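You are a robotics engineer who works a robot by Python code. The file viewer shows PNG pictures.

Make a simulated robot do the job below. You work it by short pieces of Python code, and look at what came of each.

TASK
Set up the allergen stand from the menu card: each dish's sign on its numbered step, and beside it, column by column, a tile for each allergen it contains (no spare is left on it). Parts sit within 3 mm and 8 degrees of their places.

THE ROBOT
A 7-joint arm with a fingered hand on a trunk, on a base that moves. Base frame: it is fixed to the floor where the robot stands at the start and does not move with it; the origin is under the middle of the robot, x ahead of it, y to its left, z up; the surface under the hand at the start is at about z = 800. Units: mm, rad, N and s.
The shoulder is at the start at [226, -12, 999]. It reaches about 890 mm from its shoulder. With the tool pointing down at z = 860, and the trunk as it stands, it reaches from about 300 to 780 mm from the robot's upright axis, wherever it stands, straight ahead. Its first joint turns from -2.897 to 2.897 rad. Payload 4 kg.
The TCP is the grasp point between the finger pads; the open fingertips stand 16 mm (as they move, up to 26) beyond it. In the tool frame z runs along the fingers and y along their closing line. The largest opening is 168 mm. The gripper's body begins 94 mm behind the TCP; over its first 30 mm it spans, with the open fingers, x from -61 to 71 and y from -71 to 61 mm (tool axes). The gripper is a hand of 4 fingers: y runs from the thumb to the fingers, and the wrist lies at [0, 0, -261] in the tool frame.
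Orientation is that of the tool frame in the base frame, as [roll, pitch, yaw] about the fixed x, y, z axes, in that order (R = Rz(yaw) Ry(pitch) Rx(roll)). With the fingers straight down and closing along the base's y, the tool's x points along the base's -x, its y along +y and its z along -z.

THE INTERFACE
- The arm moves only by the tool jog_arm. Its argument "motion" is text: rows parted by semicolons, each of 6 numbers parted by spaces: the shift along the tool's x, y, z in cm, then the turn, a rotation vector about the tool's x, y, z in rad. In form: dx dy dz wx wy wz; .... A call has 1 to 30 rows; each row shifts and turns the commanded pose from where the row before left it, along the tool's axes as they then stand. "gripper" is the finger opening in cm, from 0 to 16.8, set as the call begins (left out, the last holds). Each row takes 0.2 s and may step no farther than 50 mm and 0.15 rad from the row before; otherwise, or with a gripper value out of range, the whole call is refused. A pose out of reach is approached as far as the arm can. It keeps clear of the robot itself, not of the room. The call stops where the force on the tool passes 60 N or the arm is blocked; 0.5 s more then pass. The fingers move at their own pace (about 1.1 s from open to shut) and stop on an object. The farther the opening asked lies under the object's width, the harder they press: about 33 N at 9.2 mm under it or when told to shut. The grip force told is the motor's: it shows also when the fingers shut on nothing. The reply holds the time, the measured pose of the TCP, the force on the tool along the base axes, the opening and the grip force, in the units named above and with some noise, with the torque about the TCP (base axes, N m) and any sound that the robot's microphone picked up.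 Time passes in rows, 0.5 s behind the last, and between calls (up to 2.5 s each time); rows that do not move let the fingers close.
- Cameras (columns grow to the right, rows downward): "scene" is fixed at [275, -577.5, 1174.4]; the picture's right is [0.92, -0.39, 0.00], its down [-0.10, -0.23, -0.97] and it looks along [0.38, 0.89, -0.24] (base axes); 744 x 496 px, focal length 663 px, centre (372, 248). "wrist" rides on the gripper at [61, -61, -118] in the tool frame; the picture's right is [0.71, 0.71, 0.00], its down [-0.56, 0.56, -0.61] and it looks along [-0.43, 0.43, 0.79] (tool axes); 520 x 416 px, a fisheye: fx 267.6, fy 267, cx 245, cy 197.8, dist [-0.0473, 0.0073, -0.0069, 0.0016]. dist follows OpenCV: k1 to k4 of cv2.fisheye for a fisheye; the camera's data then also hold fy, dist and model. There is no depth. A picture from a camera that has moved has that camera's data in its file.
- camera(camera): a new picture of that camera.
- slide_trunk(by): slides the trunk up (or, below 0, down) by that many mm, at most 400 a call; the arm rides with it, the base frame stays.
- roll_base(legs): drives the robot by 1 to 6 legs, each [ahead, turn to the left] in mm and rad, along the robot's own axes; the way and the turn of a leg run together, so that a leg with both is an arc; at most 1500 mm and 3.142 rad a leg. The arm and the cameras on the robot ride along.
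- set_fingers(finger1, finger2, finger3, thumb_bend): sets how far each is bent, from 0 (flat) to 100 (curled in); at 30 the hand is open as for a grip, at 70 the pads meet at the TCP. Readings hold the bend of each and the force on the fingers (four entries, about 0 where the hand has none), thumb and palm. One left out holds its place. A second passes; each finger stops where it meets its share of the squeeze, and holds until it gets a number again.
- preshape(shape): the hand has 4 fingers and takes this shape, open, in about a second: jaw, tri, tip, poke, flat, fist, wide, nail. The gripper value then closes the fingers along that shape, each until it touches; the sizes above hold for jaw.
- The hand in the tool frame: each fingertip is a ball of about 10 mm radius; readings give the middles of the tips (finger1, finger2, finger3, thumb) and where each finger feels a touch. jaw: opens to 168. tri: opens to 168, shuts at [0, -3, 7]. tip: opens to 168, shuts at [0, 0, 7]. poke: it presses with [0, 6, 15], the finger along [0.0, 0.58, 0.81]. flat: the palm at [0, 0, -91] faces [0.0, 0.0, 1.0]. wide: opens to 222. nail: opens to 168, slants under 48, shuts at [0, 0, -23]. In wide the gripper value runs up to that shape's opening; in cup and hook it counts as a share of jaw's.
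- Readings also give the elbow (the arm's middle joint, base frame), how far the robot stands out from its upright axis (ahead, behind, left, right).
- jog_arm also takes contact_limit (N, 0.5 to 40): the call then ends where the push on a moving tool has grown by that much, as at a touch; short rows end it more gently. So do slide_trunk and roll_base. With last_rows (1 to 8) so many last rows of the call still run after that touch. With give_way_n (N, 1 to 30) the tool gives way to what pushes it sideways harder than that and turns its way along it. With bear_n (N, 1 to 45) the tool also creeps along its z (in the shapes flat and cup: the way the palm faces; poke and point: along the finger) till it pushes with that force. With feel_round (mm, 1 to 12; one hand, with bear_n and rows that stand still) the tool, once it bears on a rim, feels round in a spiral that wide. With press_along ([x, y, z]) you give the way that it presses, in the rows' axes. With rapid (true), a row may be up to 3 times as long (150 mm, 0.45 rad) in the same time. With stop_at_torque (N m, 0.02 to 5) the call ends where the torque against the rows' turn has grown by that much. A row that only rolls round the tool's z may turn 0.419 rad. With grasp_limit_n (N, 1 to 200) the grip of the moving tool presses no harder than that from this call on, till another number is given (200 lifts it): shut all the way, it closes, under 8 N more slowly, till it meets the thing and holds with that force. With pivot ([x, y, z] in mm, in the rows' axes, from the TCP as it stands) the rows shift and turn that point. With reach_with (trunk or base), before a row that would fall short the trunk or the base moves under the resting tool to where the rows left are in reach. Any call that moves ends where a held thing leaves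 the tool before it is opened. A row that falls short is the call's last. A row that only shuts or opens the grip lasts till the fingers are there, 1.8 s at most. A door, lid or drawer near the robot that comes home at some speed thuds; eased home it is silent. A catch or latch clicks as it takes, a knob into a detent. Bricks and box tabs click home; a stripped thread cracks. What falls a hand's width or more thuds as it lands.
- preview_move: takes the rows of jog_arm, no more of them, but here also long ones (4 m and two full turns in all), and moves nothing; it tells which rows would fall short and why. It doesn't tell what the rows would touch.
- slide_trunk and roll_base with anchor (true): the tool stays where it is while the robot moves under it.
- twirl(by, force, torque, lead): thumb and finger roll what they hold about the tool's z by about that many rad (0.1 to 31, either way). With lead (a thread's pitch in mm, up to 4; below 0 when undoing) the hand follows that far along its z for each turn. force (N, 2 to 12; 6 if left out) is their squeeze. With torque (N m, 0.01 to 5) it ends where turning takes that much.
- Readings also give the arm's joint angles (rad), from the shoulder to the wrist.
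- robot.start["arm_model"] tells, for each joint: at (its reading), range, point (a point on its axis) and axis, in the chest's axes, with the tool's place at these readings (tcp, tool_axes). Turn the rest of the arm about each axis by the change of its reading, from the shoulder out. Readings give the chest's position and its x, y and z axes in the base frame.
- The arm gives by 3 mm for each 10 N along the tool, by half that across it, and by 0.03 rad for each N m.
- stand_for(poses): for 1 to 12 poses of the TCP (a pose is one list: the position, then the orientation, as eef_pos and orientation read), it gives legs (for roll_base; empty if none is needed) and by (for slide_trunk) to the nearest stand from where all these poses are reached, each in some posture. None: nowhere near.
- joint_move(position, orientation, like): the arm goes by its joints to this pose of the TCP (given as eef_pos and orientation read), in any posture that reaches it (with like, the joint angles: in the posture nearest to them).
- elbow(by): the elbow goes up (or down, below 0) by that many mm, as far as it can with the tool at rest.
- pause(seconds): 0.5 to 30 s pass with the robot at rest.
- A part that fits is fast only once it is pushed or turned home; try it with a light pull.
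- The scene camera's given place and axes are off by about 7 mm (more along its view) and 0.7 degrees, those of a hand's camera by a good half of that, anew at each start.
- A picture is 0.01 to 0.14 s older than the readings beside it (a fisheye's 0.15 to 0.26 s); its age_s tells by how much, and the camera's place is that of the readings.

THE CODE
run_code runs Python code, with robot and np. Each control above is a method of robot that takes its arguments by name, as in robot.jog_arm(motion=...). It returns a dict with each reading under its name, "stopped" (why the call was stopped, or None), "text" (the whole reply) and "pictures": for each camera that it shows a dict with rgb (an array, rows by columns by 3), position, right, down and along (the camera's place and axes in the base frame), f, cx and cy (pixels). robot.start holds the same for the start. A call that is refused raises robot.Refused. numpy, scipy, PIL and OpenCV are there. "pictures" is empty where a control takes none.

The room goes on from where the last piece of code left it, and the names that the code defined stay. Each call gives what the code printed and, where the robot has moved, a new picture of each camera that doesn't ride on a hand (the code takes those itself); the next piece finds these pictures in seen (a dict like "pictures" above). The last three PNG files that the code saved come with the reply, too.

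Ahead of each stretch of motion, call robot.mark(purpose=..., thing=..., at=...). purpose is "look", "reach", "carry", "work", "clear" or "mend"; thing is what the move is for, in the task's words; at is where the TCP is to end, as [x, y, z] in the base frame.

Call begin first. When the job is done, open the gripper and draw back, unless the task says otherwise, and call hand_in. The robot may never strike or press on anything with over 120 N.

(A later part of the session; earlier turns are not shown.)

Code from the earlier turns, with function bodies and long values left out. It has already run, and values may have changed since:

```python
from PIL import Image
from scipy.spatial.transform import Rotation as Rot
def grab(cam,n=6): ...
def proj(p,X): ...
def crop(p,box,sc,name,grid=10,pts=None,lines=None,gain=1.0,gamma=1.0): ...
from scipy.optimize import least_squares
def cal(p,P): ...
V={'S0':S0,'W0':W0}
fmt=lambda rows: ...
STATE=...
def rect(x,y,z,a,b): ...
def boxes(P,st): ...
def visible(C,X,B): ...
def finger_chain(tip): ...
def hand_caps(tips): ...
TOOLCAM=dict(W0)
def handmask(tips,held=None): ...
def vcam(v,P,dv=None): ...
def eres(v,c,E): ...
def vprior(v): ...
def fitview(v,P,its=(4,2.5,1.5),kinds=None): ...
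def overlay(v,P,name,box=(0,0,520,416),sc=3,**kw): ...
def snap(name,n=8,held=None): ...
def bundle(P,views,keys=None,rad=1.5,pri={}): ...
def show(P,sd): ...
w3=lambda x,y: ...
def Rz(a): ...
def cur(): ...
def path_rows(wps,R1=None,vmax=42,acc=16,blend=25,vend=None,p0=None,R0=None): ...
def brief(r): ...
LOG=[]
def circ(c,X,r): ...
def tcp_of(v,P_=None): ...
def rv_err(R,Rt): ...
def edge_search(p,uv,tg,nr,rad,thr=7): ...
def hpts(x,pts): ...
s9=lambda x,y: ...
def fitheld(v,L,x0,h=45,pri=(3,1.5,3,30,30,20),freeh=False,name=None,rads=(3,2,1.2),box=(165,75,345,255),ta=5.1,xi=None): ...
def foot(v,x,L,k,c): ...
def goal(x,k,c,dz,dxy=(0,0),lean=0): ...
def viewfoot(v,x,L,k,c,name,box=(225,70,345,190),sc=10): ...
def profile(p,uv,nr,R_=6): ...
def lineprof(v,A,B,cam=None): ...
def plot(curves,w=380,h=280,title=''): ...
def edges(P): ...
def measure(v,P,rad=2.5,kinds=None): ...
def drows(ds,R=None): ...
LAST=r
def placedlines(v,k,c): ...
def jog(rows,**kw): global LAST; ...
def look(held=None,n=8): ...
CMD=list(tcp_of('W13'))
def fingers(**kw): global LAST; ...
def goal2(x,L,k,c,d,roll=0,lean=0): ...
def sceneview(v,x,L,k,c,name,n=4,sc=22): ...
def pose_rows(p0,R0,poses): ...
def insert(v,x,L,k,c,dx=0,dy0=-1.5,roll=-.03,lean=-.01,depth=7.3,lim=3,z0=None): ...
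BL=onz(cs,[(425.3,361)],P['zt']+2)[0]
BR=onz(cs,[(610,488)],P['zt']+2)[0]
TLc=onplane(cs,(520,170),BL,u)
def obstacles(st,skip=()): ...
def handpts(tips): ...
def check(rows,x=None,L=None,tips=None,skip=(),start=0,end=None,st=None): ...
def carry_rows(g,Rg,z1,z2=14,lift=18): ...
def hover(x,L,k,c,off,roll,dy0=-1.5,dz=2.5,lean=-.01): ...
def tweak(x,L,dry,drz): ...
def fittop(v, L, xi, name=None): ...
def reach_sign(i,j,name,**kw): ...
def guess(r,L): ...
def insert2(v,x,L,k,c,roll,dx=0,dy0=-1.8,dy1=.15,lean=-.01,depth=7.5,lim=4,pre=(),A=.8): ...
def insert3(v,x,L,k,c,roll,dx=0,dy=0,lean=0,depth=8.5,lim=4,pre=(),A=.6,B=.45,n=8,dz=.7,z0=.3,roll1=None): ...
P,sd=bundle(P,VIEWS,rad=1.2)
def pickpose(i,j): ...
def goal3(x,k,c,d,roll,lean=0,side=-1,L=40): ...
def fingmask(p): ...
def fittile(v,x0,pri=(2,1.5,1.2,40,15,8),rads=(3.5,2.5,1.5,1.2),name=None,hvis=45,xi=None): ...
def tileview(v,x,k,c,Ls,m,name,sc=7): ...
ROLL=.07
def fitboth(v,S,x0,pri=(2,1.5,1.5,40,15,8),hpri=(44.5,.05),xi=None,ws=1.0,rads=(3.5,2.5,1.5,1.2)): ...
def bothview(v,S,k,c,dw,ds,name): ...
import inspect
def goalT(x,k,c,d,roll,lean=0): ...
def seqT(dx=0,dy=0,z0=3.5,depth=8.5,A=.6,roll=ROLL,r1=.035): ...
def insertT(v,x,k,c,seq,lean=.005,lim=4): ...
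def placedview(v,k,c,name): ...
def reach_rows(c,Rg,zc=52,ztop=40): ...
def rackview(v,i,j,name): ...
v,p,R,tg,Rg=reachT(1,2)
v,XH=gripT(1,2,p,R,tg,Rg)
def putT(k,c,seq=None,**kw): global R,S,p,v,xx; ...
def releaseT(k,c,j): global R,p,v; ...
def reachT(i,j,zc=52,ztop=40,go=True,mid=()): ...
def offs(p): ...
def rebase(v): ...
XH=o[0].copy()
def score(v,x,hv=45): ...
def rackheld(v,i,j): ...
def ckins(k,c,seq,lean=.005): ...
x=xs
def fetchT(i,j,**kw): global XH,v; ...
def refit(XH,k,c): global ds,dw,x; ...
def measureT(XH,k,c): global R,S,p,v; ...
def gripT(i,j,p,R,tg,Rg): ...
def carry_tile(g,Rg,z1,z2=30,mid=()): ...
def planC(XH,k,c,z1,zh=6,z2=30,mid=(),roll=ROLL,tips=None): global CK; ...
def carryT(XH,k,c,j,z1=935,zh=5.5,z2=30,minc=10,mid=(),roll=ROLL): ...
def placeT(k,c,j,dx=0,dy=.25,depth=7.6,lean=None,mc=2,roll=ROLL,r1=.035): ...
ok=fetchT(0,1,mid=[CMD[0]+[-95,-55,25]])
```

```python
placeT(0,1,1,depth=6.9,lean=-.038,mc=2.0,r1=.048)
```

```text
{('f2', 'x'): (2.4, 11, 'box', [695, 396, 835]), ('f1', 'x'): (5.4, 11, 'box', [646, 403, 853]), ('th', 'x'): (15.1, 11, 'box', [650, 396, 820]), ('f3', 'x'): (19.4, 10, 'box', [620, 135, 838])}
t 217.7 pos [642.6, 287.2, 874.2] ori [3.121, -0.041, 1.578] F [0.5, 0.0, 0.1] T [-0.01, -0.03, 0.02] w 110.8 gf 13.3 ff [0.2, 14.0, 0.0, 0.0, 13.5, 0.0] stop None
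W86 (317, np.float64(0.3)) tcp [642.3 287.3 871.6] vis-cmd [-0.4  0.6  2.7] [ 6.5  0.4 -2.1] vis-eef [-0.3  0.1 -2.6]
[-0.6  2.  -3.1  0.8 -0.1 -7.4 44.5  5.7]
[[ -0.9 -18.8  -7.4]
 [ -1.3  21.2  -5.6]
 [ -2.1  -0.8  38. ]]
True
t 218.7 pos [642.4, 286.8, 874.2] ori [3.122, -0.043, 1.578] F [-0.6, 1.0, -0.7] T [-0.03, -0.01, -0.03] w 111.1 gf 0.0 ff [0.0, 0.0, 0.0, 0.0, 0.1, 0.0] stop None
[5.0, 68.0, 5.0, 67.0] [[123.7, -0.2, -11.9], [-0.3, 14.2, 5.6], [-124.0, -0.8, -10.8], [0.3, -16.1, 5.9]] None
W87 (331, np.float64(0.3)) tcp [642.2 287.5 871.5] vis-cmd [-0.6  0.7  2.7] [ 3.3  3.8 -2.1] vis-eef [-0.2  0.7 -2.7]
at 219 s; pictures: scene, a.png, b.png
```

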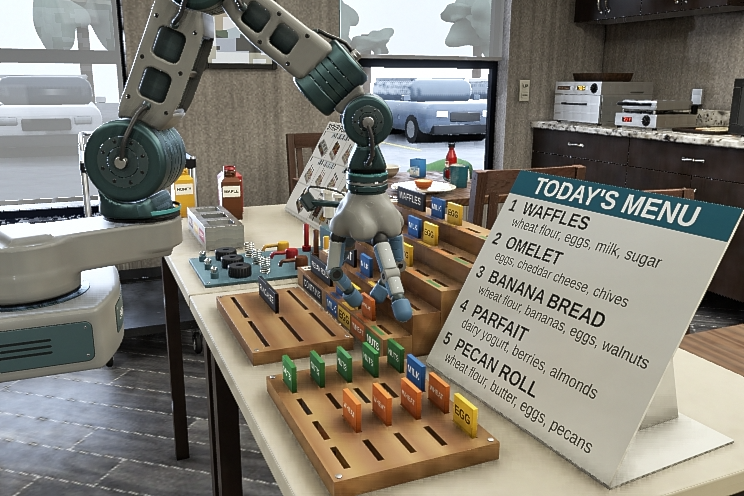

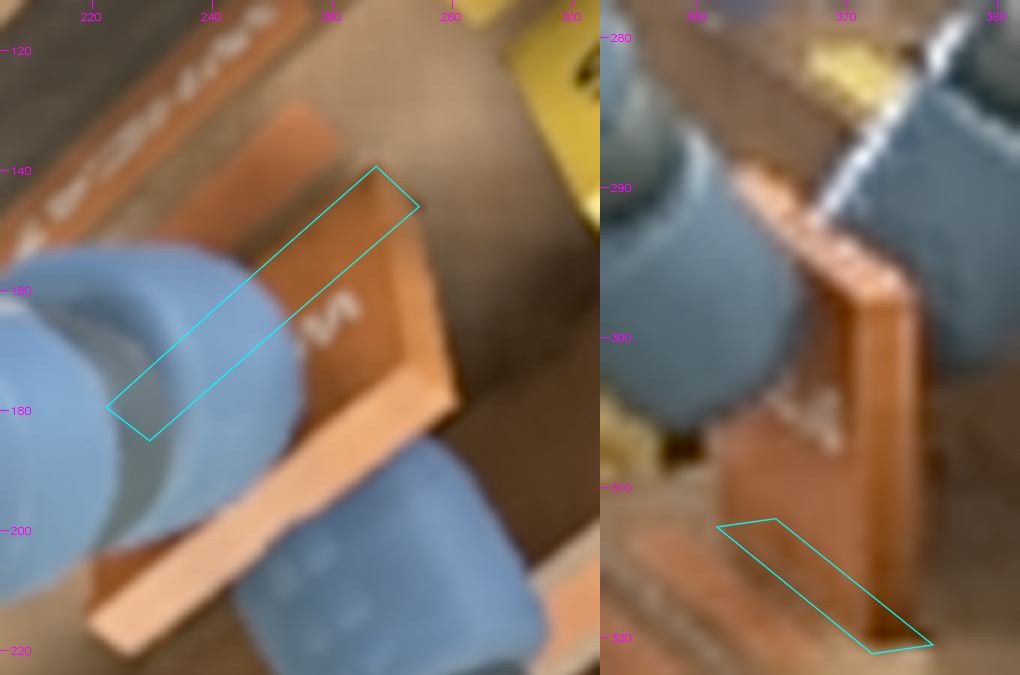

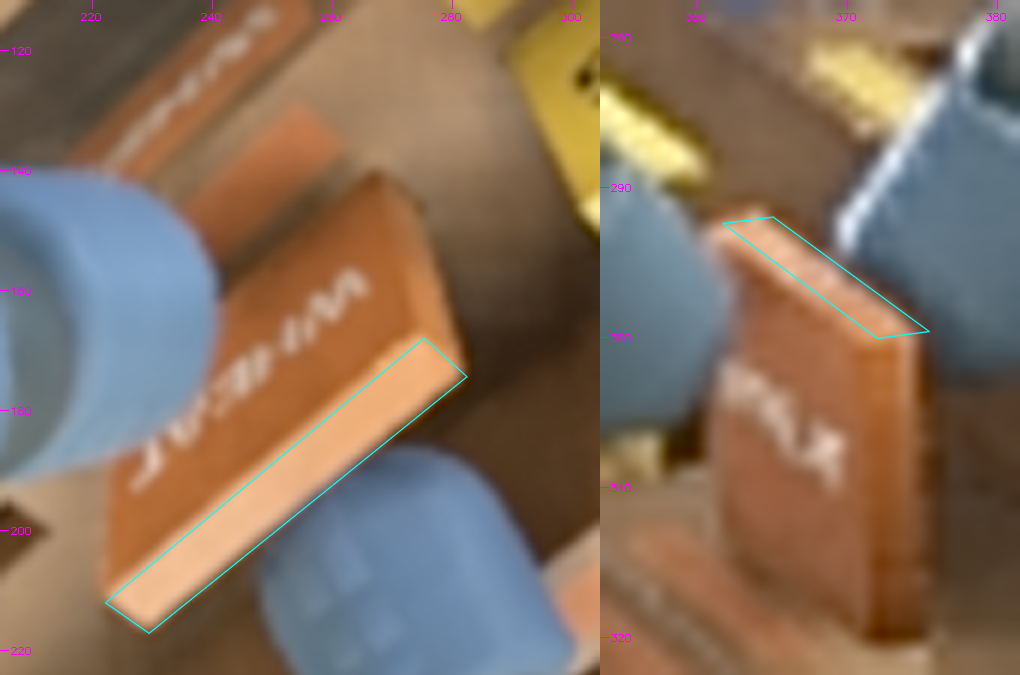

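```python
def gripT(i,j,p,R,tg,Rg):
    p=p.copy(); p[2]=.3*p[2]+.7*(V[v]['eef'][2]-.7)
    jog(path_rows([tg+[.6,0,.6]],Rg,p0=p,R0=R,vmax=6,acc=6),contact_limit=2.5)
    if LAST['stopped']: return None
    fingers(finger2=74,thumb_bend=71.5); STATE['tiles'].discard((i,j))
    v_,p,R=look(40); x0,XH=rackheld(v_,i,j); XH[6]=44.5; print('x0',x0.round(1),'XH',XH.round(1))
    return v_,XH
ok=fetchT(1,1); print(ok)
if ok: rows,g=planC(XH,2,1,940)
```

```text
3 10 1 {('f2', 'x'): (12.5, 11, 'box', [513, 19, 838]), ('th', 'x'): (13.1, 11, 'box', [513, 19, 838])}
t 221.7 pos [510.3, 18.2, 866.4] ori [3.068, -0.007, 1.572] F [0.0, -0.7, 0.4] T [-0.04, 0.02, 0.01] w 111.1 gf 0.1 ff [0.0, 0.0, 0.0, 0.1, 0.0, 0.1] stop None
W88 (97, np.float64(0.15)) tcp [510.9  16.7 867.5] vis-cmd [-0.2 -2.1  4.4] [ 7.9 -2.9 -1.7] vis-eef [ 0.6 -1.5  1.1]
err [ 0.6 -2.1 13.4] [ 7.9 -2.9 -1.7]
t 222.7 pos [511.1, 18.8, 854.2] ori [3.07, 0.001, 1.572] F [-1.1, 0.9, 0.4] T [0.02, 0.01, 0.02] w 111.1 gf 0.1 ff [0.0, 0.1, 0.0, 0.2, 0.1, 0.0] stop None
t 223.9 pos [511.0, 19.0, 854.2] ori [3.071, 0.001, 1.572] F [-0.3, -0.3, 0.1] T [0.01, 0.02, 0.0] w 110.4 gf 14.3 ff [0.0, 13.9, 0.0, 0.0, 14.4, 0.0] stop None
[5.0, 69.0, 5.0, 70.0] [[123.7, -0.2, -11.9], [0.3, 11.3, 6.2], [-124.0, -0.8, -10.8], [-0.4, -7.3, 6.6]] [None, [0.2, 5.3, 5.5], None, [-0.6, -1.2, 6.6]]
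W89 (67, np.float64(0.25)) tcp [510.9  20.  853.4] vis-cmd [-0.1 -0.9  1.8] [ 6.7  1.6 -3.7] vis-eef [-0.1  1.  -0.8]
[50, 77, 77, 77, 28]
x0 [-1.1  2.3 -1.8 70.5  1.3 -1.9] XH [-1.3  2.6 -1.2 87.2  3.5 -9.  44.5  5.7]
True
3 12 2 {('f2', 'x'): (24.4, 4, 'box', [549, 19, 838]), ('held', 'x'): (17.6, 13, 'box', [736, 346, 913])}
at 224 s; pictures: scene, c.png
```

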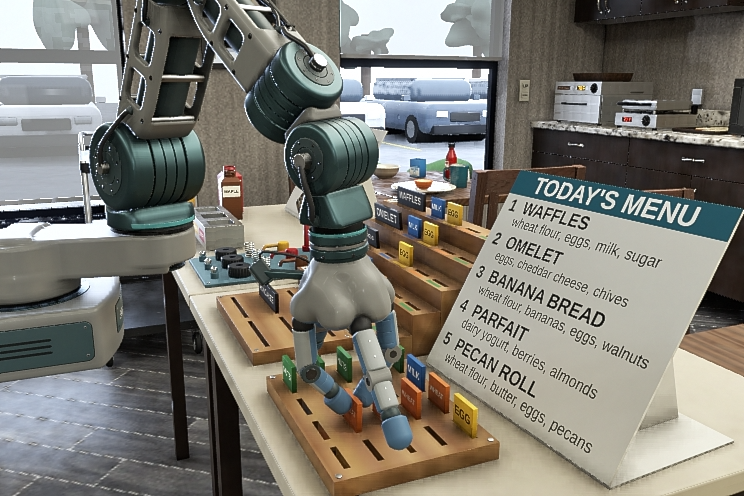

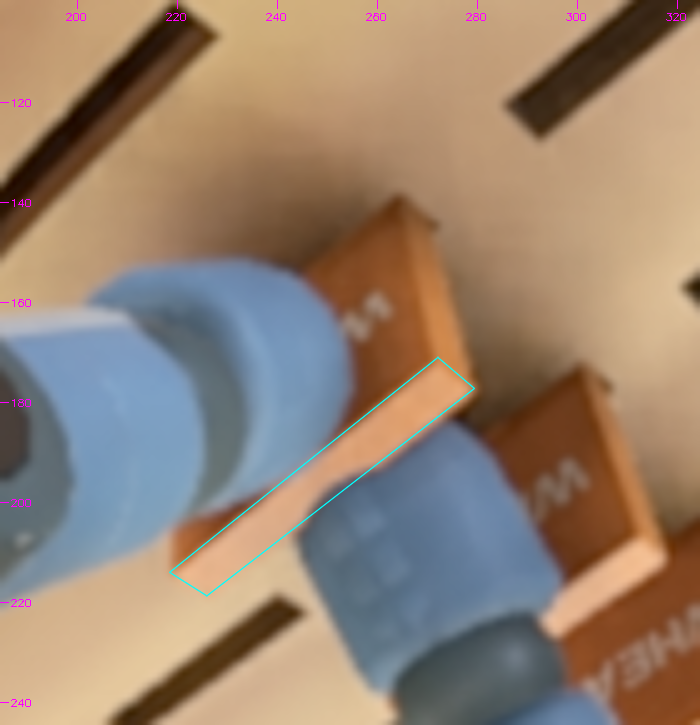

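```python
def fullcheck(XH,k,c,tips=None,roll=ROLL):
    save=[CMD[0].copy(),CMD[1].copy()]
    g0,R0=goalT(XH,k,c,(0,1,30),roll); CMD[0],CMD[1]=g0,R0
    rows=pose_rows(g0,R0,[goalT(XH,k,c,d,ro) for d,ro in [((0,1,15),roll)]+seqT(roll=roll,depth=7.6)]); o=check(rows,tips=tips); CMD[0],CMD[1]=save; print(k,c,o); return o
o=fullcheck(XH,2,1); fullcheck(XH,4,1); [fullcheck(XH,k_,0) for k_ in (0,1,2)]
if o.get(('f3','card'),(99,))[0]>7: carryT(XH,2,1,1,940)
```

```text
2 1 {('f2', 'x'): (4.9, 12, 'box', [785, 397, 865]), ('f3', 'card'): (14.0, 12, 'card', [771, 8, 935]), ('th', 'x'): (19.0, 12, 'box', [740, 396, 850])}
4 1 {('f3', 'card'): (-11.7, 0, 'card', [771, 8, 935]), ('f1', 'x'): (8.5, 12, 'box', [826, 404, 973]), ('th', 'x'): (19.0, 12, 'box', [830, 397, 880]), ('f2', 'x'): (21.0, 12, 'box', [830, 397, 880])}
0 0 {('f2', 'x'): (4.9, 12, 'box', [695, 396, 835]), ('f1', 'x'): (8.5, 12, 'box', [646, 345, 853]), ('f3', 'x'): (21.4, 10, 'box', [621, 77, 838]), ('th', 'x'): (19.0, 12, 'box', [650, 396, 820])}
1 0 {('f2', 'x'): (4.9, 12, 'box', [740, 396, 850]), ('th', 'x'): (19.0, 12, 'box', [695, 396, 835])}
2 0 {('f2', 'x'): (4.9, 12, 'box', [785, 397, 865]), ('f3', 'card'): (17.5, 11, 'card', [771, 8, 935]), ('f1', 'x'): (8.5, 12, 'box', [736, 346, 913]), ('th', 'x'): (19.0, 12, 'box', [740, 396, 850])}
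3 12 2 {('f2', 'x'): (24.4, 4, 'box', [549, 19, 838]), ('held', 'x'): (17.6, 13, 'box', [736, 346, 913])}
t 227.9 pos [732.9, 289.0, 946.3] ori [3.059, -0.061, 1.562] F [-0.2, 0.4, 0.1] T [-0.01, 0.01, 0.0] w 110.3 gf 14.0 ff [0.1, 14.0, 0.1, 0.0, 14.0, 0.1] stop None
W90 (501, np.float64(0.24)) tcp [732.1 288.8 945.5] vis-cmd [-1.   1.4  0.2] [-5.  -2.3 -4.6] vis-eef [-0.8 -0.2 -0.8]
[119, 98, 119, 93, 98, 119, 98, 121]
[-1.5  3.  -2.4 66.1  1.8 -7.1 44.5  5.7] [(0, 12, 0.04), (1, 11, -0.06), (2, 4, 0.15), (3, 6, 0.11), (4, 1, -0.1), (5, 19, 0.3), (6, 19, 0.17), (7, 14, -0.02), (8, 5, 0.58), (9, 6, -0.0), (10, 6, 0.03), (11, 3, 0.35), (12, 6, -0.03), (13, 6, 0.22)]
[[ -0.7 -17.8   5.6]
 [ -0.4  22.1   8.1]
 [ -1.4  -0.7  51.2]]
at 228 s; pictures: scene, a.png
```

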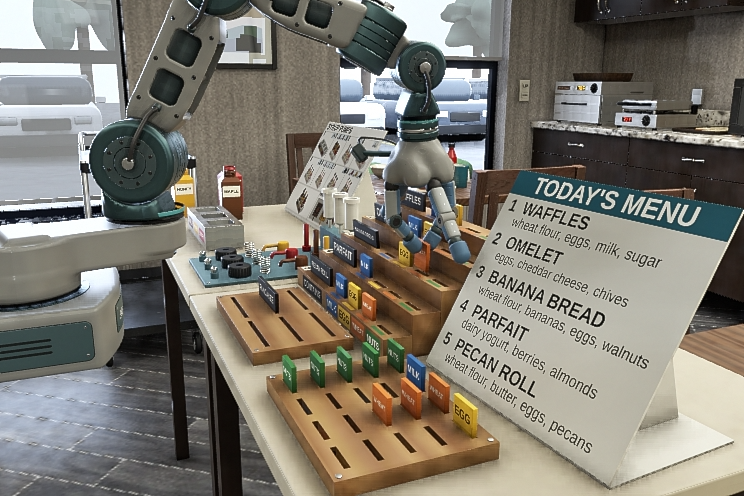

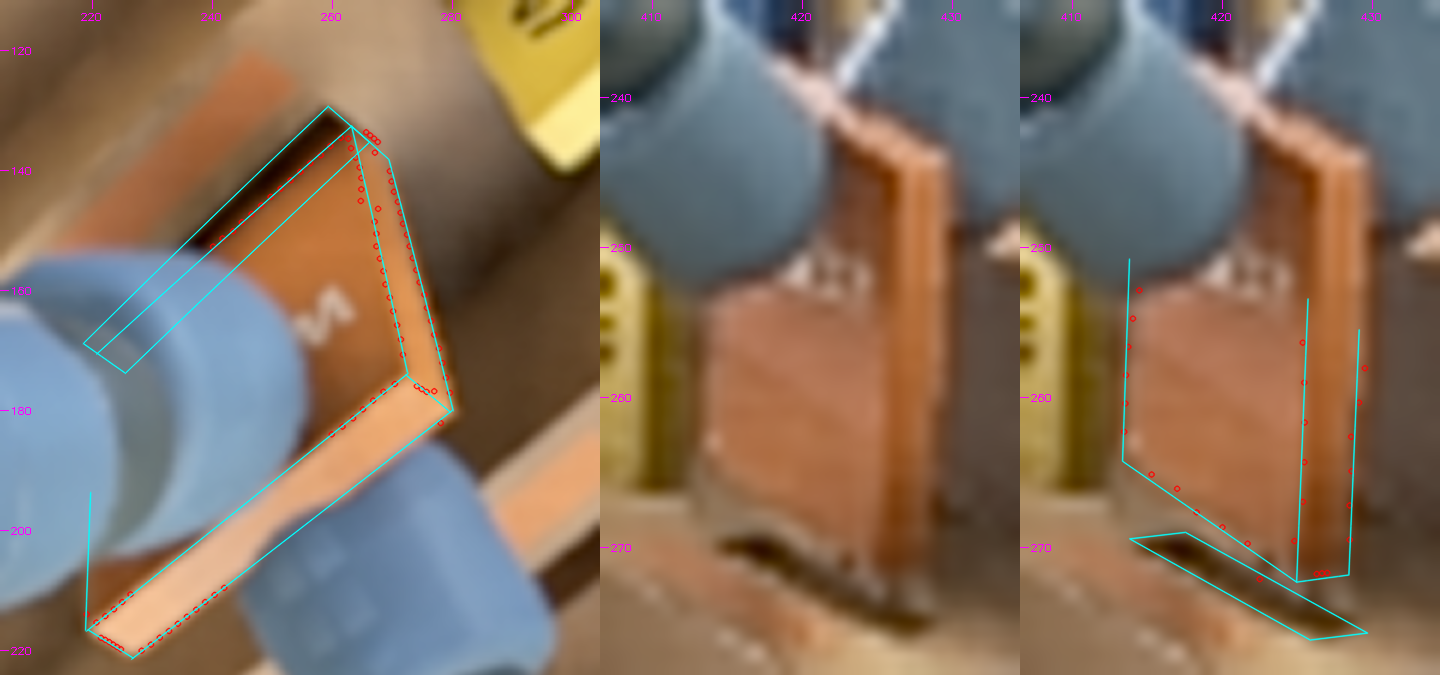

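```python
placeT(2,1,1,dx=-.1,depth=7.5,lean=-.005,mc=2.0)
```

```text
{('f2', 'x'): (3.0, 11, 'box', [785, 397, 865]), ('f3', 'card'): (11.8, 10, 'card', [771, 8, 935]), ('th', 'x'): (18.3, 11, 'box', [740, 396, 850])}
t 230.6 pos [733.2, 288.0, 934.7] ori [3.072, -0.034, 1.568] F [0.8, -0.9, 0.4] T [-0.03, -0.01, -0.04] w 110.3 gf 14.0 ff [0.0, 14.1, 0.0, 0.1, 14.0, 0.0] stop None
W91 (480, np.float64(0.29)) tcp [733.5 286.9 934.2] vis-cmd [-0.6  0.1  2.6] [12.3 -5.9 -4.4] vis-eef [ 0.3 -1.1 -0.5]
[-1.5  3.2 -2.2 86.8 11.1 -8.3 44.5  5.7]
[[ -0.3 -19.8  -5.8]
 [ -0.4  20.1  -3.3]
 [  0.2  -2.6  39.8]]
True
t 231.7 pos [733.3, 287.8, 935.1] ori [3.072, -0.034, 1.568] F [0.0, 0.2, -0.6] T [0.01, 0.02, 0.02] w 111.1 gf 0.2 ff [0.1, 0.0, 0.0, 0.0, 0.1, 0.1] stop None
[5.0, 68.0, 5.0, 67.0] [[123.7, -0.2, -11.9], [0.0, 14.3, 5.6], [-124.0, -0.8, -10.8], [0.2, -15.8, 7.4]] None
W92 (474, np.float64(0.28)) tcp [733.6 287.7 932.8] vis-cmd [-0.5  0.9  1.2] [-5.7 -2.8 -4.9] vis-eef [ 0.3 -0.1 -2.3]
at 232 s; pictures: scene, a.png, b.png
```

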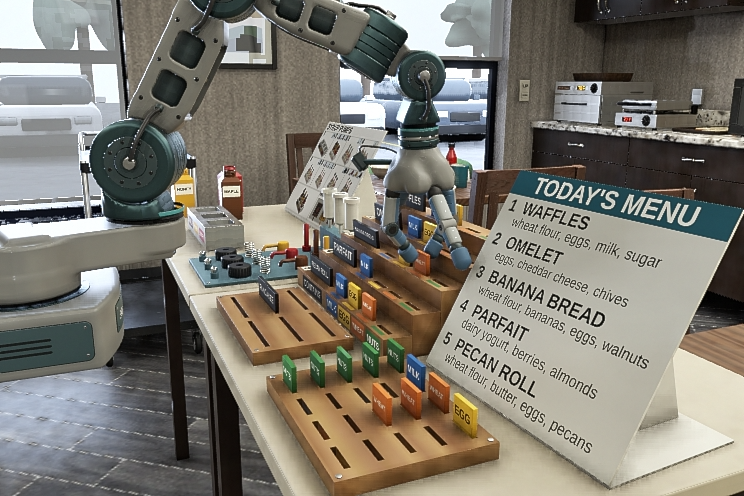

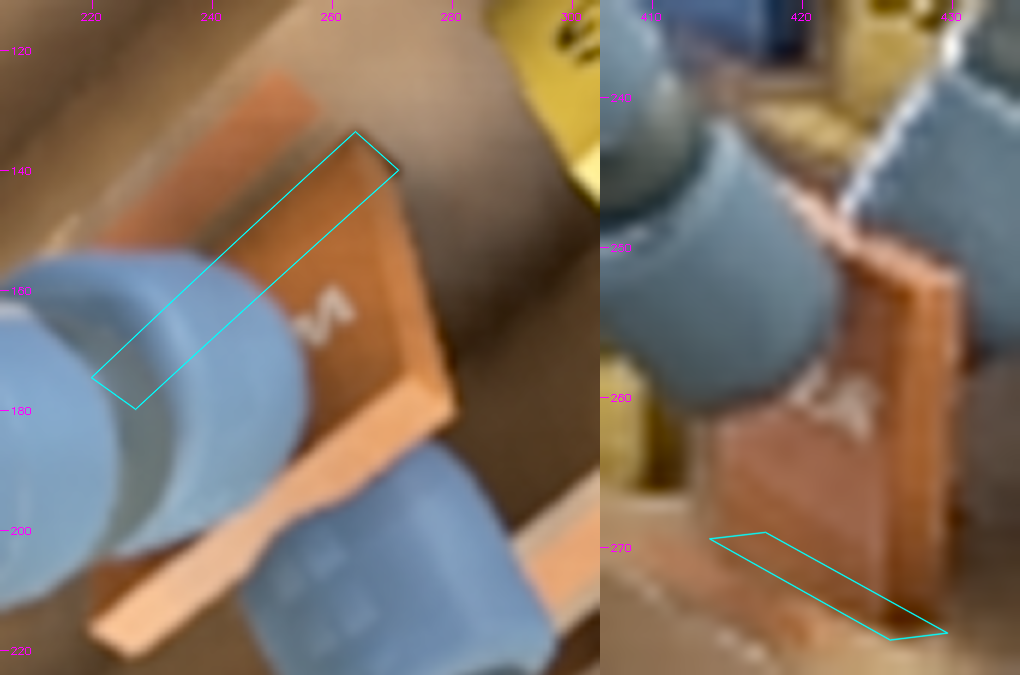

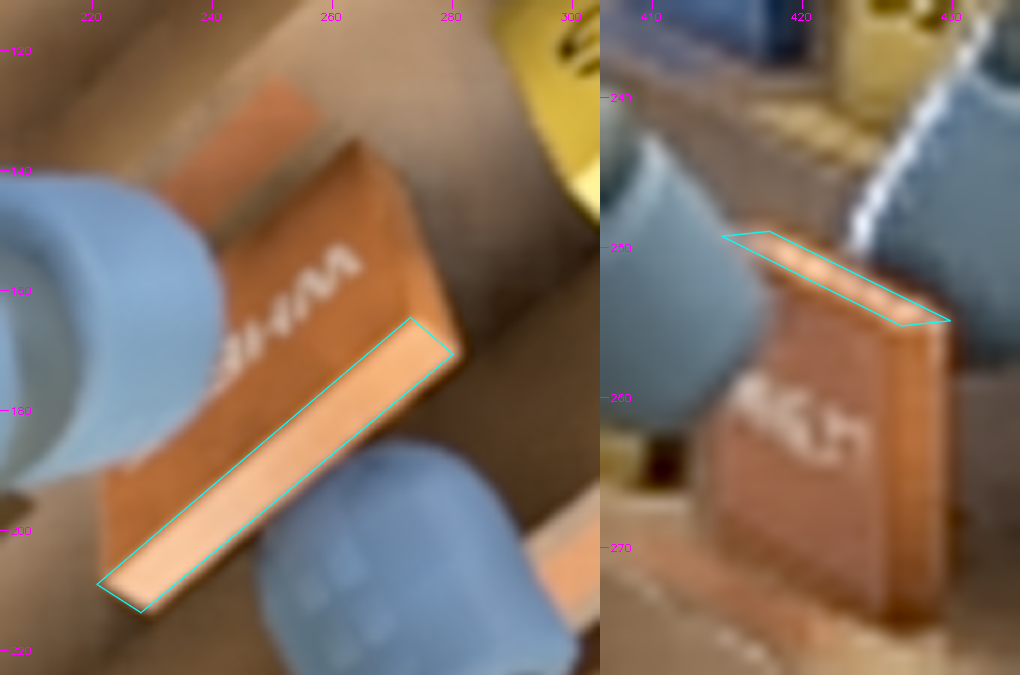

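```python
seenb={}
for L_ in LOG:
    if 'bend' in L_ and 'fingertips' in L_: seenb[(L_.get('shape'),L_['bend'][2])]=L_['fingertips'][2]
print(sorted(seenb.items()))
seenb={}
for L_ in LOG:
    if 'bend' in L_ and 'fingertips' in L_: seenb[(L_.get('shape'),L_['bend'][1])]=L_['fingertips'][1]
print(sorted(seenb.items()))
```

```text
[(('fingers', 5.0), [-124.0, -0.8, -10.8]), (('tip', 4.0), [-123.7, 0.1, -12.7]), (('tip', 5.0), [-124.0, -0.8, -10.8]), (('tip', 16.0), [-110.4, 0.4, -2.4]), (('tip', 17.0), [-110.7, -0.9, -2.8]), (('tip', 27.0), [-96.9, -0.9, 5.3])]
[(('fingers', 67.0), [-0.1, 16.7, 7.5]), (('fingers', 68.0), [0.0, 14.3, 5.6]), (('fingers', 69.0), [0.3, 12.5, 6.3]), (('fingers', 70.0), [0.1, 10.7, 6.6]), (('tip', 63.0), [0.2, 24.8, 6.4]), (('tip', 64.0), [0.1, 21.0, 7.3]), (('tip', 65.0), [-0.1, 21.2, 7.2]), (('tip', 68.0), [0.7, 12.5, 6.4]), (('tip', 70.0), [0.0, 8.7, 5.8])]
at 232 s; pictures: none, as the robot has not moved
```

```python
F3=[None]
def gripT(i,j,p,R,tg,Rg):
    p=p.copy(); p[2]=.3*p[2]+.7*(V[v]['eef'][2]-.7)
    jog(path_rows([tg+[.6,0,.6]],Rg,p0=p,R0=R,vmax=6,acc=6),contact_limit=2.5)
    if LAST['stopped']: return None
    kw={} if F3[0] is None else {'finger3':F3[0]}
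    fingers(finger2=74,thumb_bend=71.5,**kw); F3[0]=None; STATE['tiles'].discard((i,j))
    v_,p,R=look(40); x0,XH=rackheld(v_,i,j); XH[6]=44.5; print('x0',x0.round(1),'XH',XH.round(1))
    return v_,XH
F3[0]=50
ok=fetchT(2,1); print(ok)
if ok: fullcheck(XH,4,1); rows,g=planC(XH,4,1,950,mid=[(-85,-40,18)])
```

```text
3 11 1 {('f2', 'x'): (13.3, 12, 'box', [549, 19, 838]), ('th', 'x'): (12.5, 12, 'box', [549, 19, 838])}
t 234.9 pos [547.3, 17.2, 864.7] ori [3.068, -0.001, 1.579] F [0.0, 0.4, -0.2] T [0.01, 0.01, 0.01] w 111.1 gf 0.0 ff [0.0, 0.0, 0.0, 0.0, 0.1, 0.1] stop None
W93 (98, np.float64(0.16)) tcp [547.5  18.3 867. ] vis-cmd [ 0.8 -0.7  2.7] [ 3.8 -0.3  3.4] vis-eef [0.2 1.1 2.3]
err [ 1.2 -0.7 12.8] [ 3.8 -0.3  3.4]
t 236.0 pos [546.8, 19.6, 854.5] ori [3.071, 0.008, 1.577] F [0.4, -0.4, -0.3] T [-0.01, -0.01, -0.01] w 111.1 gf 0.1 ff [0.0, 0.0, 0.0, 0.1, 0.0, 0.0] stop None
t 237.2 pos [546.8, 19.5, 854.6] ori [3.071, 0.008, 1.577] F [-0.3, 0.3, 0.7] T [-0.01, -0.04, -0.01] w 110.6 gf 12.7 ff [0.0, 13.3, 0.1, 0.0, 13.6, 0.0] stop None
[5.0, 70.0, 31.0, 71.0] [[123.7, -0.2, -11.9], [0.4, 11.1, 5.1], [-89.9, -0.1, 9.0], [0.0, -8.0, 5.4]] [None, [-0.5, 4.5, 4.8], None, [-0.3, -2.5, 6.5]]
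W94 (73, np.float64(0.17)) tcp [547.2  19.4 854.5] vis-cmd [ 1.1 -0.4  0.4] [-2.2  3.4  5.8] vis-eef [ 0.4 -0.1 -0.1]
[48, 75, 76, 76, 76]
x0 [-0.3  1.9 -0.7 71.2  5.9  2.6] XH [-0.3  2.2 -0.7 79.5  2.8 -5.1 44.5  5.7]
True
4 1 {('f3', 'card'): (10.9, 0, 'card', [771, 8, 935]), ('f3', 'x'): (14.9, 12, 'box', [830, 397, 880]), ('f1', 'x'): (9.1, 12, 'box', [826, 404, 973]), ('th', 'x'): (20.7, 12, 'box', [830, 397, 880]), ('f2', 'x'): (22.5, 12, 'box', [830, 397, 880])}
3 13 2 {('held', 'x'): (17.5, 14, 'box', [826, 346, 973]), ('f3', 'card'): (-2.7, 13, 'card', [771, 8, 935])}
at 237 s; pictures: scene, c.png
```

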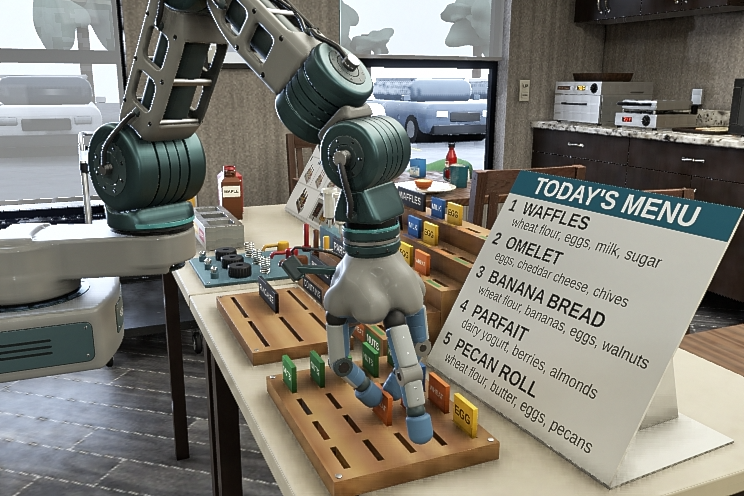

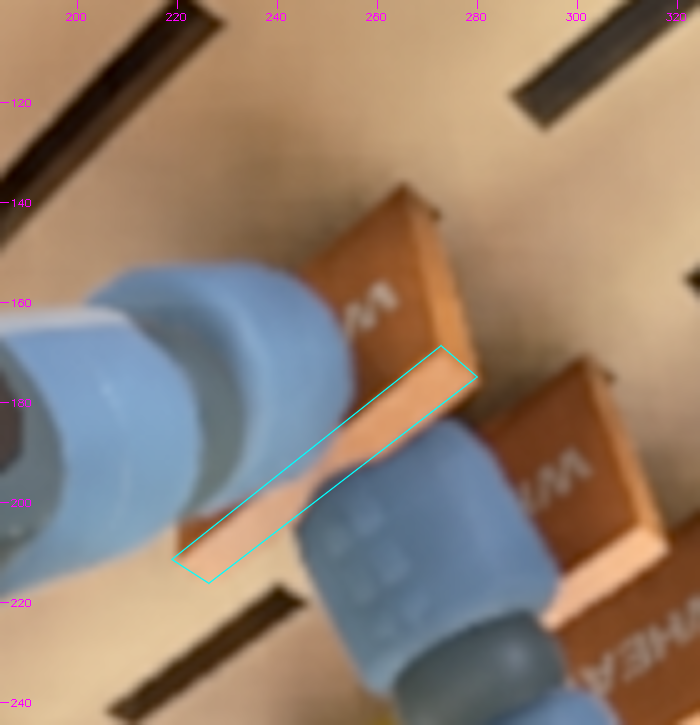

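```python
r=robot.camera(camera='scene'); print({k_:r.get(k_) for k_ in ['time_s','bend','fingertips','finger forces','eef_pos']})
print(V[v].get('tips'))
```

```text
{'time_s': None, 'bend': None, 'fingertips': None, 'finger forces': None, 'eef_pos': None}
[[123.7, -0.2, -11.9], [0.4, 11.1, 5.1], [-89.9, -0.1, 9.0], [0.0, -8.0, 5.4]]
at 237 s; pictures: none, as the robot has not moved
```

```python
S=grab('scene',3); cs=vcam('S0',P); p,R=tcp_of(v)
pts=np.array([p+R@np.array(t) for t in [(-89.9,0,9),(-52,0,14),(-70,0,12)]]); print(proj(cs,pts))
_=crop(S,(340,320,470,470),6,'a.png',grid=20,pts=proj(cs,pts))
```

```text
[[417.91915718 435.72879949]
 [401.30093505 422.82473017]
 [408.99515447 429.11404149]]
at 237 s; pictures: a.png
```

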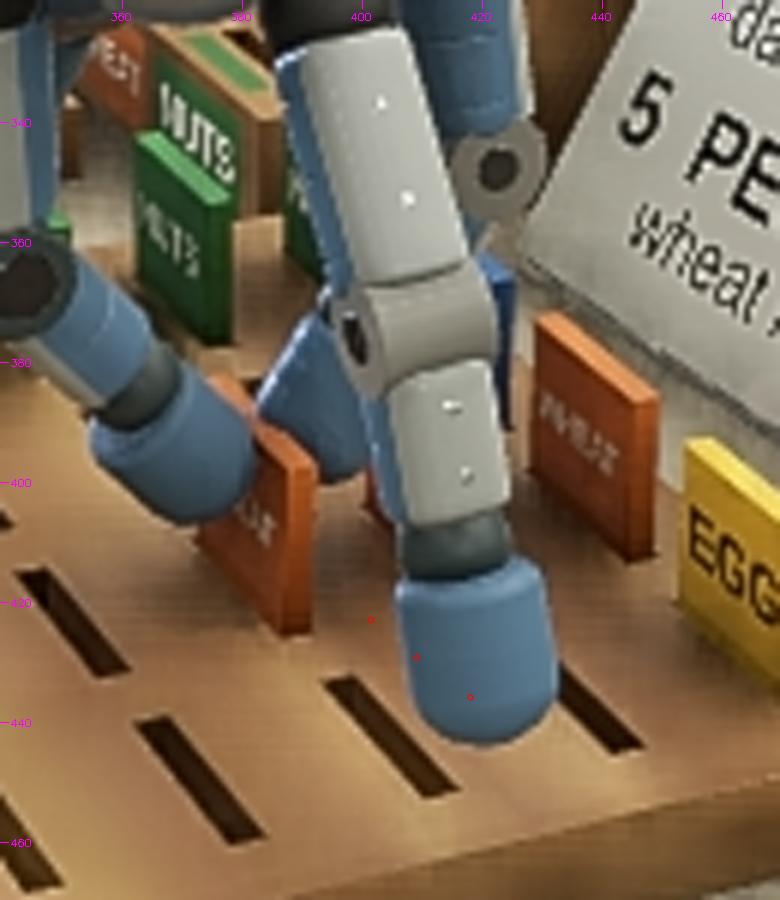

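```python
robot.mark(purpose='carry',thing='WHEAT tile',at=goalT(XH,4,1,(0,0,-8.5),.035)[0].round(0).tolist())
p,R=CMD[0].copy(),CMD[1].copy()
a=path_rows([p+[0,0,18]],R,p0=p,R0=R,vmax=10,acc=7); b=path_rows([p+[0,0,70]],R,p0=p+[0,0,18],R0=R,vmax=30,acc=20)
r=jog(a+b); print(r['bend'],r['fingertips'])
```

```text
t 238.8 pos [546.6, 20.0, 925.2] ori [3.069, 0.008, 1.577] F [-0.8, -0.6, 0.0] T [0.0, -0.03, 0.01] w 110.4 gf 12.7 ff [0.0, 13.3, 0.1, 0.1, 13.4, 0.1] stop None
[5.0, 70.0, 32.0, 71.0] [[123.7, -0.2, -11.9], [0.4, 11.1, 5.1], [-87.7, -0.4, 9.8], [0.0, -8.0, 5.4]]
at 239 s; pictures: scene
```

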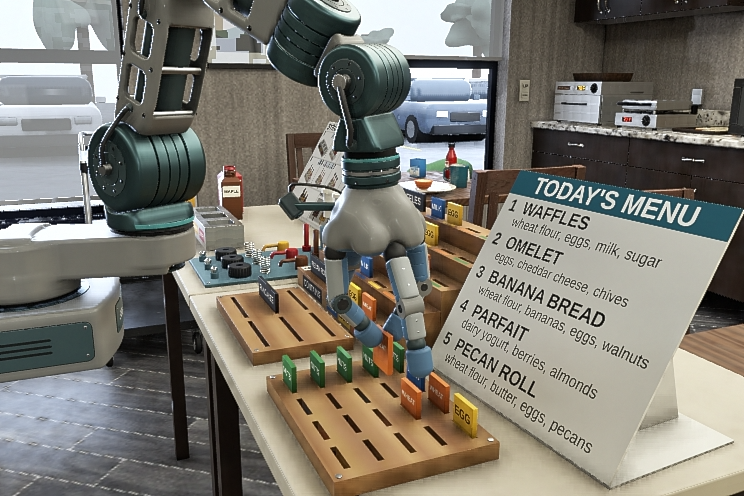

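```python
fingers(finger3=50)
def planC2(XH,k,c,mid,zh=6,z2=30):
    global CK
    g,Rg=goalT(XH,k,c,(0,1.0,zh),ROLL,.005); g=g-offs(g)-[0,0,.8]; p,R=CMD
    b=path_rows([*[g+m for m in mid],g+[0,0,z2],g+[0,0,7]],Rg,p0=p,R0=R,blend=[80]*len(mid)+[20],vmax=46); d=path_rows([g],Rg,p0=g+[0,0,7],R0=Rg,vmax=4,acc=6)
    CK=check(b,XH,40,end=len(b)-1); print(len(b),CK); return b+d
fullcheck(XH,4,1); rows=planC2(XH,4,1,[(-85,-8,25)])
```

```text
t 239.7 pos [546.5, 19.9, 924.9] ori [3.071, 0.008, 1.577] F [-0.3, -0.3, 1.0] T [-0.02, 0.01, -0.02] w 110.8 gf 14.9 ff [0.1, 14.7, 0.1, 0.0, 14.7, 0.0] stop None
[5.0, 71.0, 39.0, 70.0] [[123.7, -0.2, -11.9], [0.3, 8.4, 4.4], [-73.6, -0.2, 10.9], [-0.5, -10.6, 8.5]] [None, [-0.3, 2.2, 5.0], None, [-0.9, -3.9, 5.7]]
4 1 {('f3', 'card'): (13.6, 9, 'card', [771, 8, 935]), ('f3', 'x'): (13.5, 12, 'box', [830, 397, 880]), ('f1', 'x'): (9.1, 12, 'box', [826, 404, 973]), ('th', 'x'): (17.4, 12, 'box', [830, 397, 880]), ('f2', 'x'): (23.0, 12, 'box', [830, 397, 880])}
12 {('f3', 'card'): (16.4, 10, 'card', [771, 8, 935]), ('held', 'x'): (17.0, 10, 'box', [826, 346, 973])}
at 240 s; pictures: scene
```

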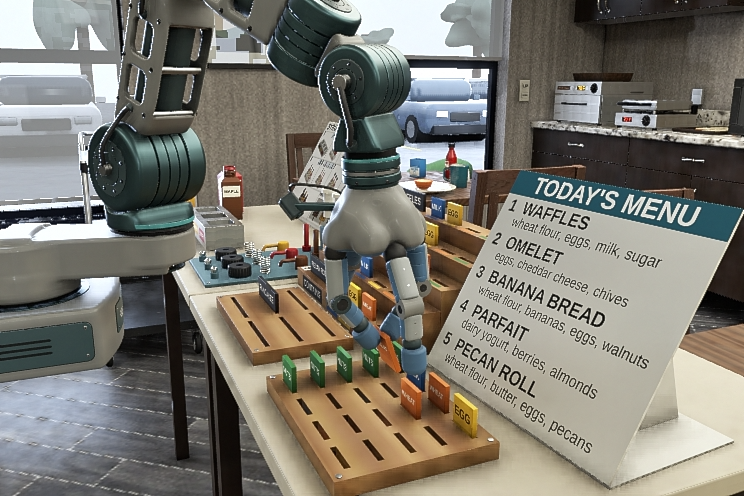

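```python
v,p,R=look(40); S=grab('scene',4); cs=vcam('S0',P)
A=crop(V[v],(180,90,330,250),5,'a.png',grid=20,gamma=.8)
u=proj(cs,p)[0].astype(int); B=crop(S,(u[0]-35,u[1]-25,u[0]+45,u[1]+55),10,'a.png',grid=20,gamma=.8)
Image.fromarray(np.hstack([A[:800],B[:800]])).save('a.png'); print(LAST['text'])
```

```text
W95 (138, np.float64(0.12)) tcp [547.2  19.5 924. ] vis-cmd [-0.3  0.2  1.4] [-0.6 -0.9 -1.7] vis-eef [ 0.7 -0.4 -0.9]
time_s: 239.7
eef_pos: [546.5, 19.9, 924.9]
orientation: [3.071, 0.008, 1.577]
ft_force: [-0.3, -0.3, 1.0]
mean force: [0.13, 0.04, -0.07]
torque: [-0.02, 0.01, -0.02]
width: 110.8
gripper_force: 14.9
shape: fingers
bend: [5.0, 71.0, 39.0, 70.0]
finger forces: [0.1, 14.7, 0.1, 0.0, 14.7, 0.0]
fingertips: [[123.7, -0.2, -11.9], [0.3, 8.4, 4.4], [-73.6, -0.2, 10.9], [-0.5, -10.6, 8.5]]
touch: [-, [-0.3, 2.2, 5.0], -, [-0.9, -3.9, 5.7]]
joint angles: [0.173, 0.848, 0.239, 1.96, -0.093, 0.899, -0.967]
elbow: [393.2, 235.5, 1324.8]
trunk travel left (down, up): [-562.0, 28.0]
robot x, y, heading: [118.9, 348.7, -0.015]
stands out: [490.0, 262.0, 267.0, 414.0]
chest position: [120.1, 348.5, 1077.8]
chest axes: [[0.9999, -0.0116, 0.0], [0.0116, 0.9999, 0.0], [0.0, 0.0, 1.0]]
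at 240 s; pictures: a.png
```

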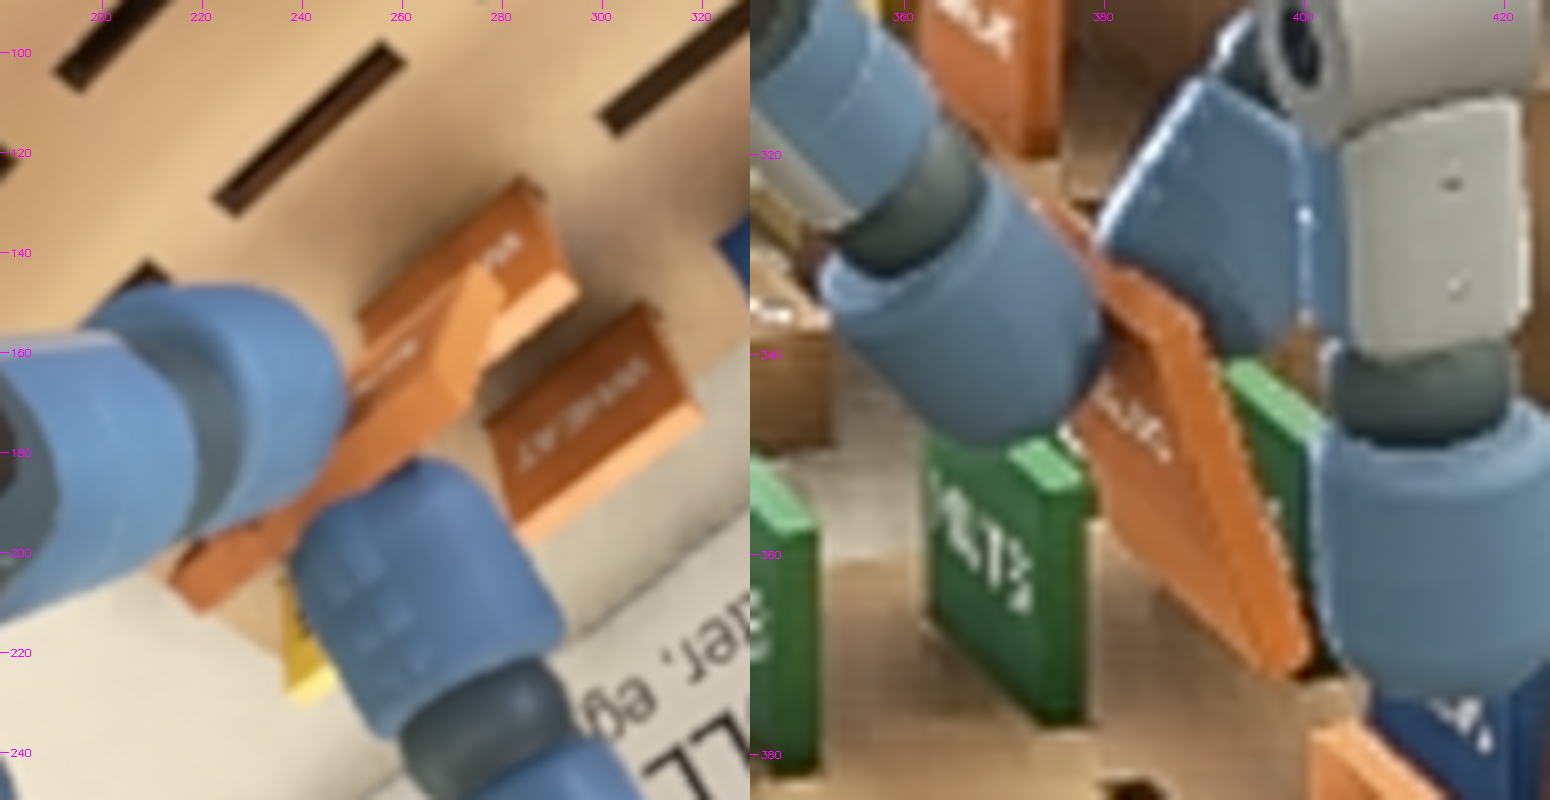

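```python
ct=cal(TOOLCAM,P)
# hand-picked corners (wrist crop) for a first guess
uvw=np.array([(180+425/5,90+368/5),(180+463/5,90+402/5),(180+166/5,90+578/5),(180+200/5,90+612/5),(180+475/5,90+260/5),(180+505/5,90+290/5)])-.5
Xw=lambda h:np.array([(20,-3,0),(20,3,0),(-20,-3,0),(-20,3,0),(20,-3,h),(20,3,h)],float)
u0=np.array([u[0]-35,u[1]-25]); uvs=u0+np.array([(1272-750,680),(1310-750,662),(1160-750,348),(1200-750,325)])/10-.5
Xs=lambda h:np.array([(-20,-3,h),(-20,3,h),(-20,-3,0),(-20,3,0)],float)
def res(y): return np.r_[(proj(ct,hpts(y,Xw(44.5)))-uvw).ravel(),(proj(cs,p+hpts(y,Xs(44.5))@R.T)-uvs).ravel()]
o=least_squares(res,[0,-3,0,-300,0,0],x_scale=[1,1,1,10,10,10]); print(o.x.round(1),res(o.x).round(1))
xt=np.r_[o.x,44.5,5.7]
x,info,dw,ds=fitboth(v,S,xt,rads=(2,1.5,1.2,1.2)); print(x.round(1),info)
A=crop(V[v],(200,120,300,225),7,'a.png',grid=20,gamma=.8,lines=dw[0],pts=dw[1]); B=crop(S,(u[0]-20,u[1]-15,u[0]+35,u[1]+50),11,'a.png',grid=20,gamma=.8,lines=ds[0],pts=ds[1])
Image.fromarray(np.hstack([A[:715],B[:715]])).save('a.png')
Rt=Rot.from_rotvec(x[3:6]/1000).as_matrix()
for q in (LAST['touch'][1],LAST['touch'][3],LAST['fingertips'][1],LAST['fingertips'][3]): print((Rt.T@(np.array(q)-x[:3])).round(1))
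```

```text
[-1.000e+00 -2.900e+00  2.000e-01 -2.975e+02  1.290e+01 -5.700e+00] [ 0.1 -1.2  0.6  0.9 -0.7  0.8 -0.   1.5  0.3 -1.   0.4 -0.2  0.3  1.2
  1.2  0.3 -1.6  0.6 -0.7  0.1]
[  -0.5   -3.    -0.7 -294.1    2.1    0.8   44.5    5.7] [(0, 6, 0.09), (1, 22, -0.01), (2, 9, -0.15), (3, 7, 0.36), (5, 9, 0.42), (6, 10, 0.27), (7, 13, 0.04), (8, 6, -0.14), (9, 6, 0.12), (10, 6, 0.23), (11, 3, 0.14), (12, 6, -0.21), (13, 6, 0.23)]
[0.2 3.3 7. ]
[-0.4 -2.8  5.9]
[0.8 9.4 8.2]
[ -0.  -10.    6.6]
at 240 s; pictures: a.png
```

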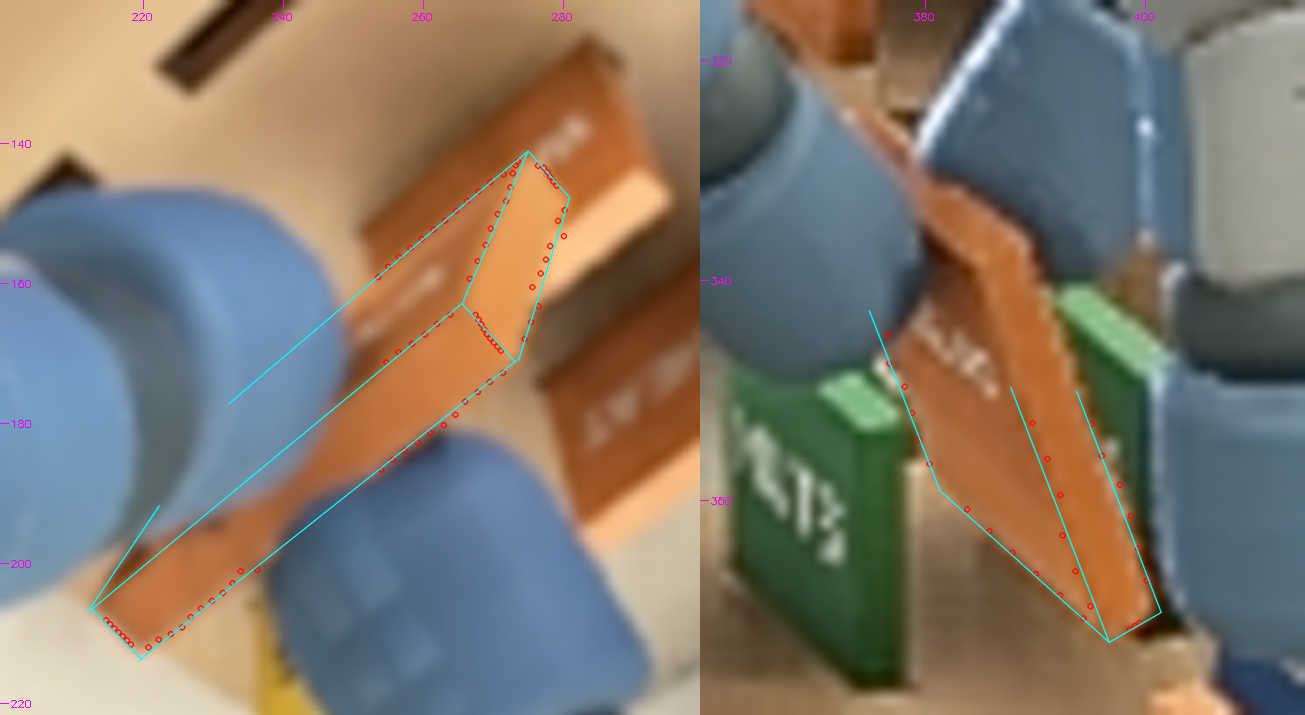

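```python
XH=x.copy(); rebase(v)
fullcheck(XH,4,1); fullcheck(XH,4,1,roll=.055)
rows=planC2(XH,4,1,[(-85,-5,25)])
g,Rg=goalT(XH,4,1,(0,0,-8.5),.035); print(g,Rg.round(3))
r=robot.preview_move(motion=fmt(rows+drows([(0,0,-15)],Rg))); print(r['text'])
```

```text
Traceback (most recent call last):
  File "code114", line 2, in <module>
    fullcheck(XH,4,1); fullcheck(XH,4,1,roll=.055)
    ~~~~~~~~~^^^^^^^^
  File "code104", line 4, in fullcheck
    rows=pose_rows(g0,R0,[goalT(XH,k,c,d,ro) for d,ro in [((0,1,15),roll)]+seqT(roll=roll,depth=7.6)]); o=check(rows,tips=tips); CMD[0],CMD[1]=save; print(k,c,o); return o
                                                                                                          ~~~~~^^^^^^^^^^^^^^^^
  File "code43", line 22, in check
    p,R=CMD[0].copy(),CMD[1].copy(); B=obstacles(st or STATE,skip); best={}
                                       ~~~~~~~~~^^^^^^^^^^^^^^^^^^
  File "code43", line 9, in obstacles
    B.append(((TLc+BR)/2,np.c_[e1,e2,e3],np.array([np.linalg.norm(BR-BL)/2,np.linalg.norm(TLc-BL)/2,2.]),'card'))
                         ~~~~~^^^^^^^^^^
ValueError: all the input array dimensions except for the concatenation axis must match exactly, but along dimension 0, the array at index 0 has size 2 and the array at index 1 has size 3
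at 240 s; pictures: none, as the robot has not moved
```

```python
rebase(v); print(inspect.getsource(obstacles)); print(e1,e2,e3,TLc,BR,BL)
```

```text
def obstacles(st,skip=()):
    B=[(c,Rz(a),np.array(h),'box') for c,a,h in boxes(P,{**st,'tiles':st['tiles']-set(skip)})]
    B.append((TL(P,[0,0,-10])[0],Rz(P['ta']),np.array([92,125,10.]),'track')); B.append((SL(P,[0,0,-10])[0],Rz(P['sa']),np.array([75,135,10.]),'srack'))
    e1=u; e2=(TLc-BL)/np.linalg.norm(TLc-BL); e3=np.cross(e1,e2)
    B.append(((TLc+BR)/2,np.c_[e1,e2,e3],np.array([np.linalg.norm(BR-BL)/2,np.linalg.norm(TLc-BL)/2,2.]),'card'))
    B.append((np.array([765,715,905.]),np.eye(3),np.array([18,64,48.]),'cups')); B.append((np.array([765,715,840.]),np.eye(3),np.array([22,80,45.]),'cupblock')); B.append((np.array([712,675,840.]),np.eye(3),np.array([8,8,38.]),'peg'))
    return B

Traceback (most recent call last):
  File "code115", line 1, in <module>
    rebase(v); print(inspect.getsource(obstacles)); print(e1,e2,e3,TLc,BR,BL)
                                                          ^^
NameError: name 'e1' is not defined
at 240 s; pictures: none, as the robot has not moved
```

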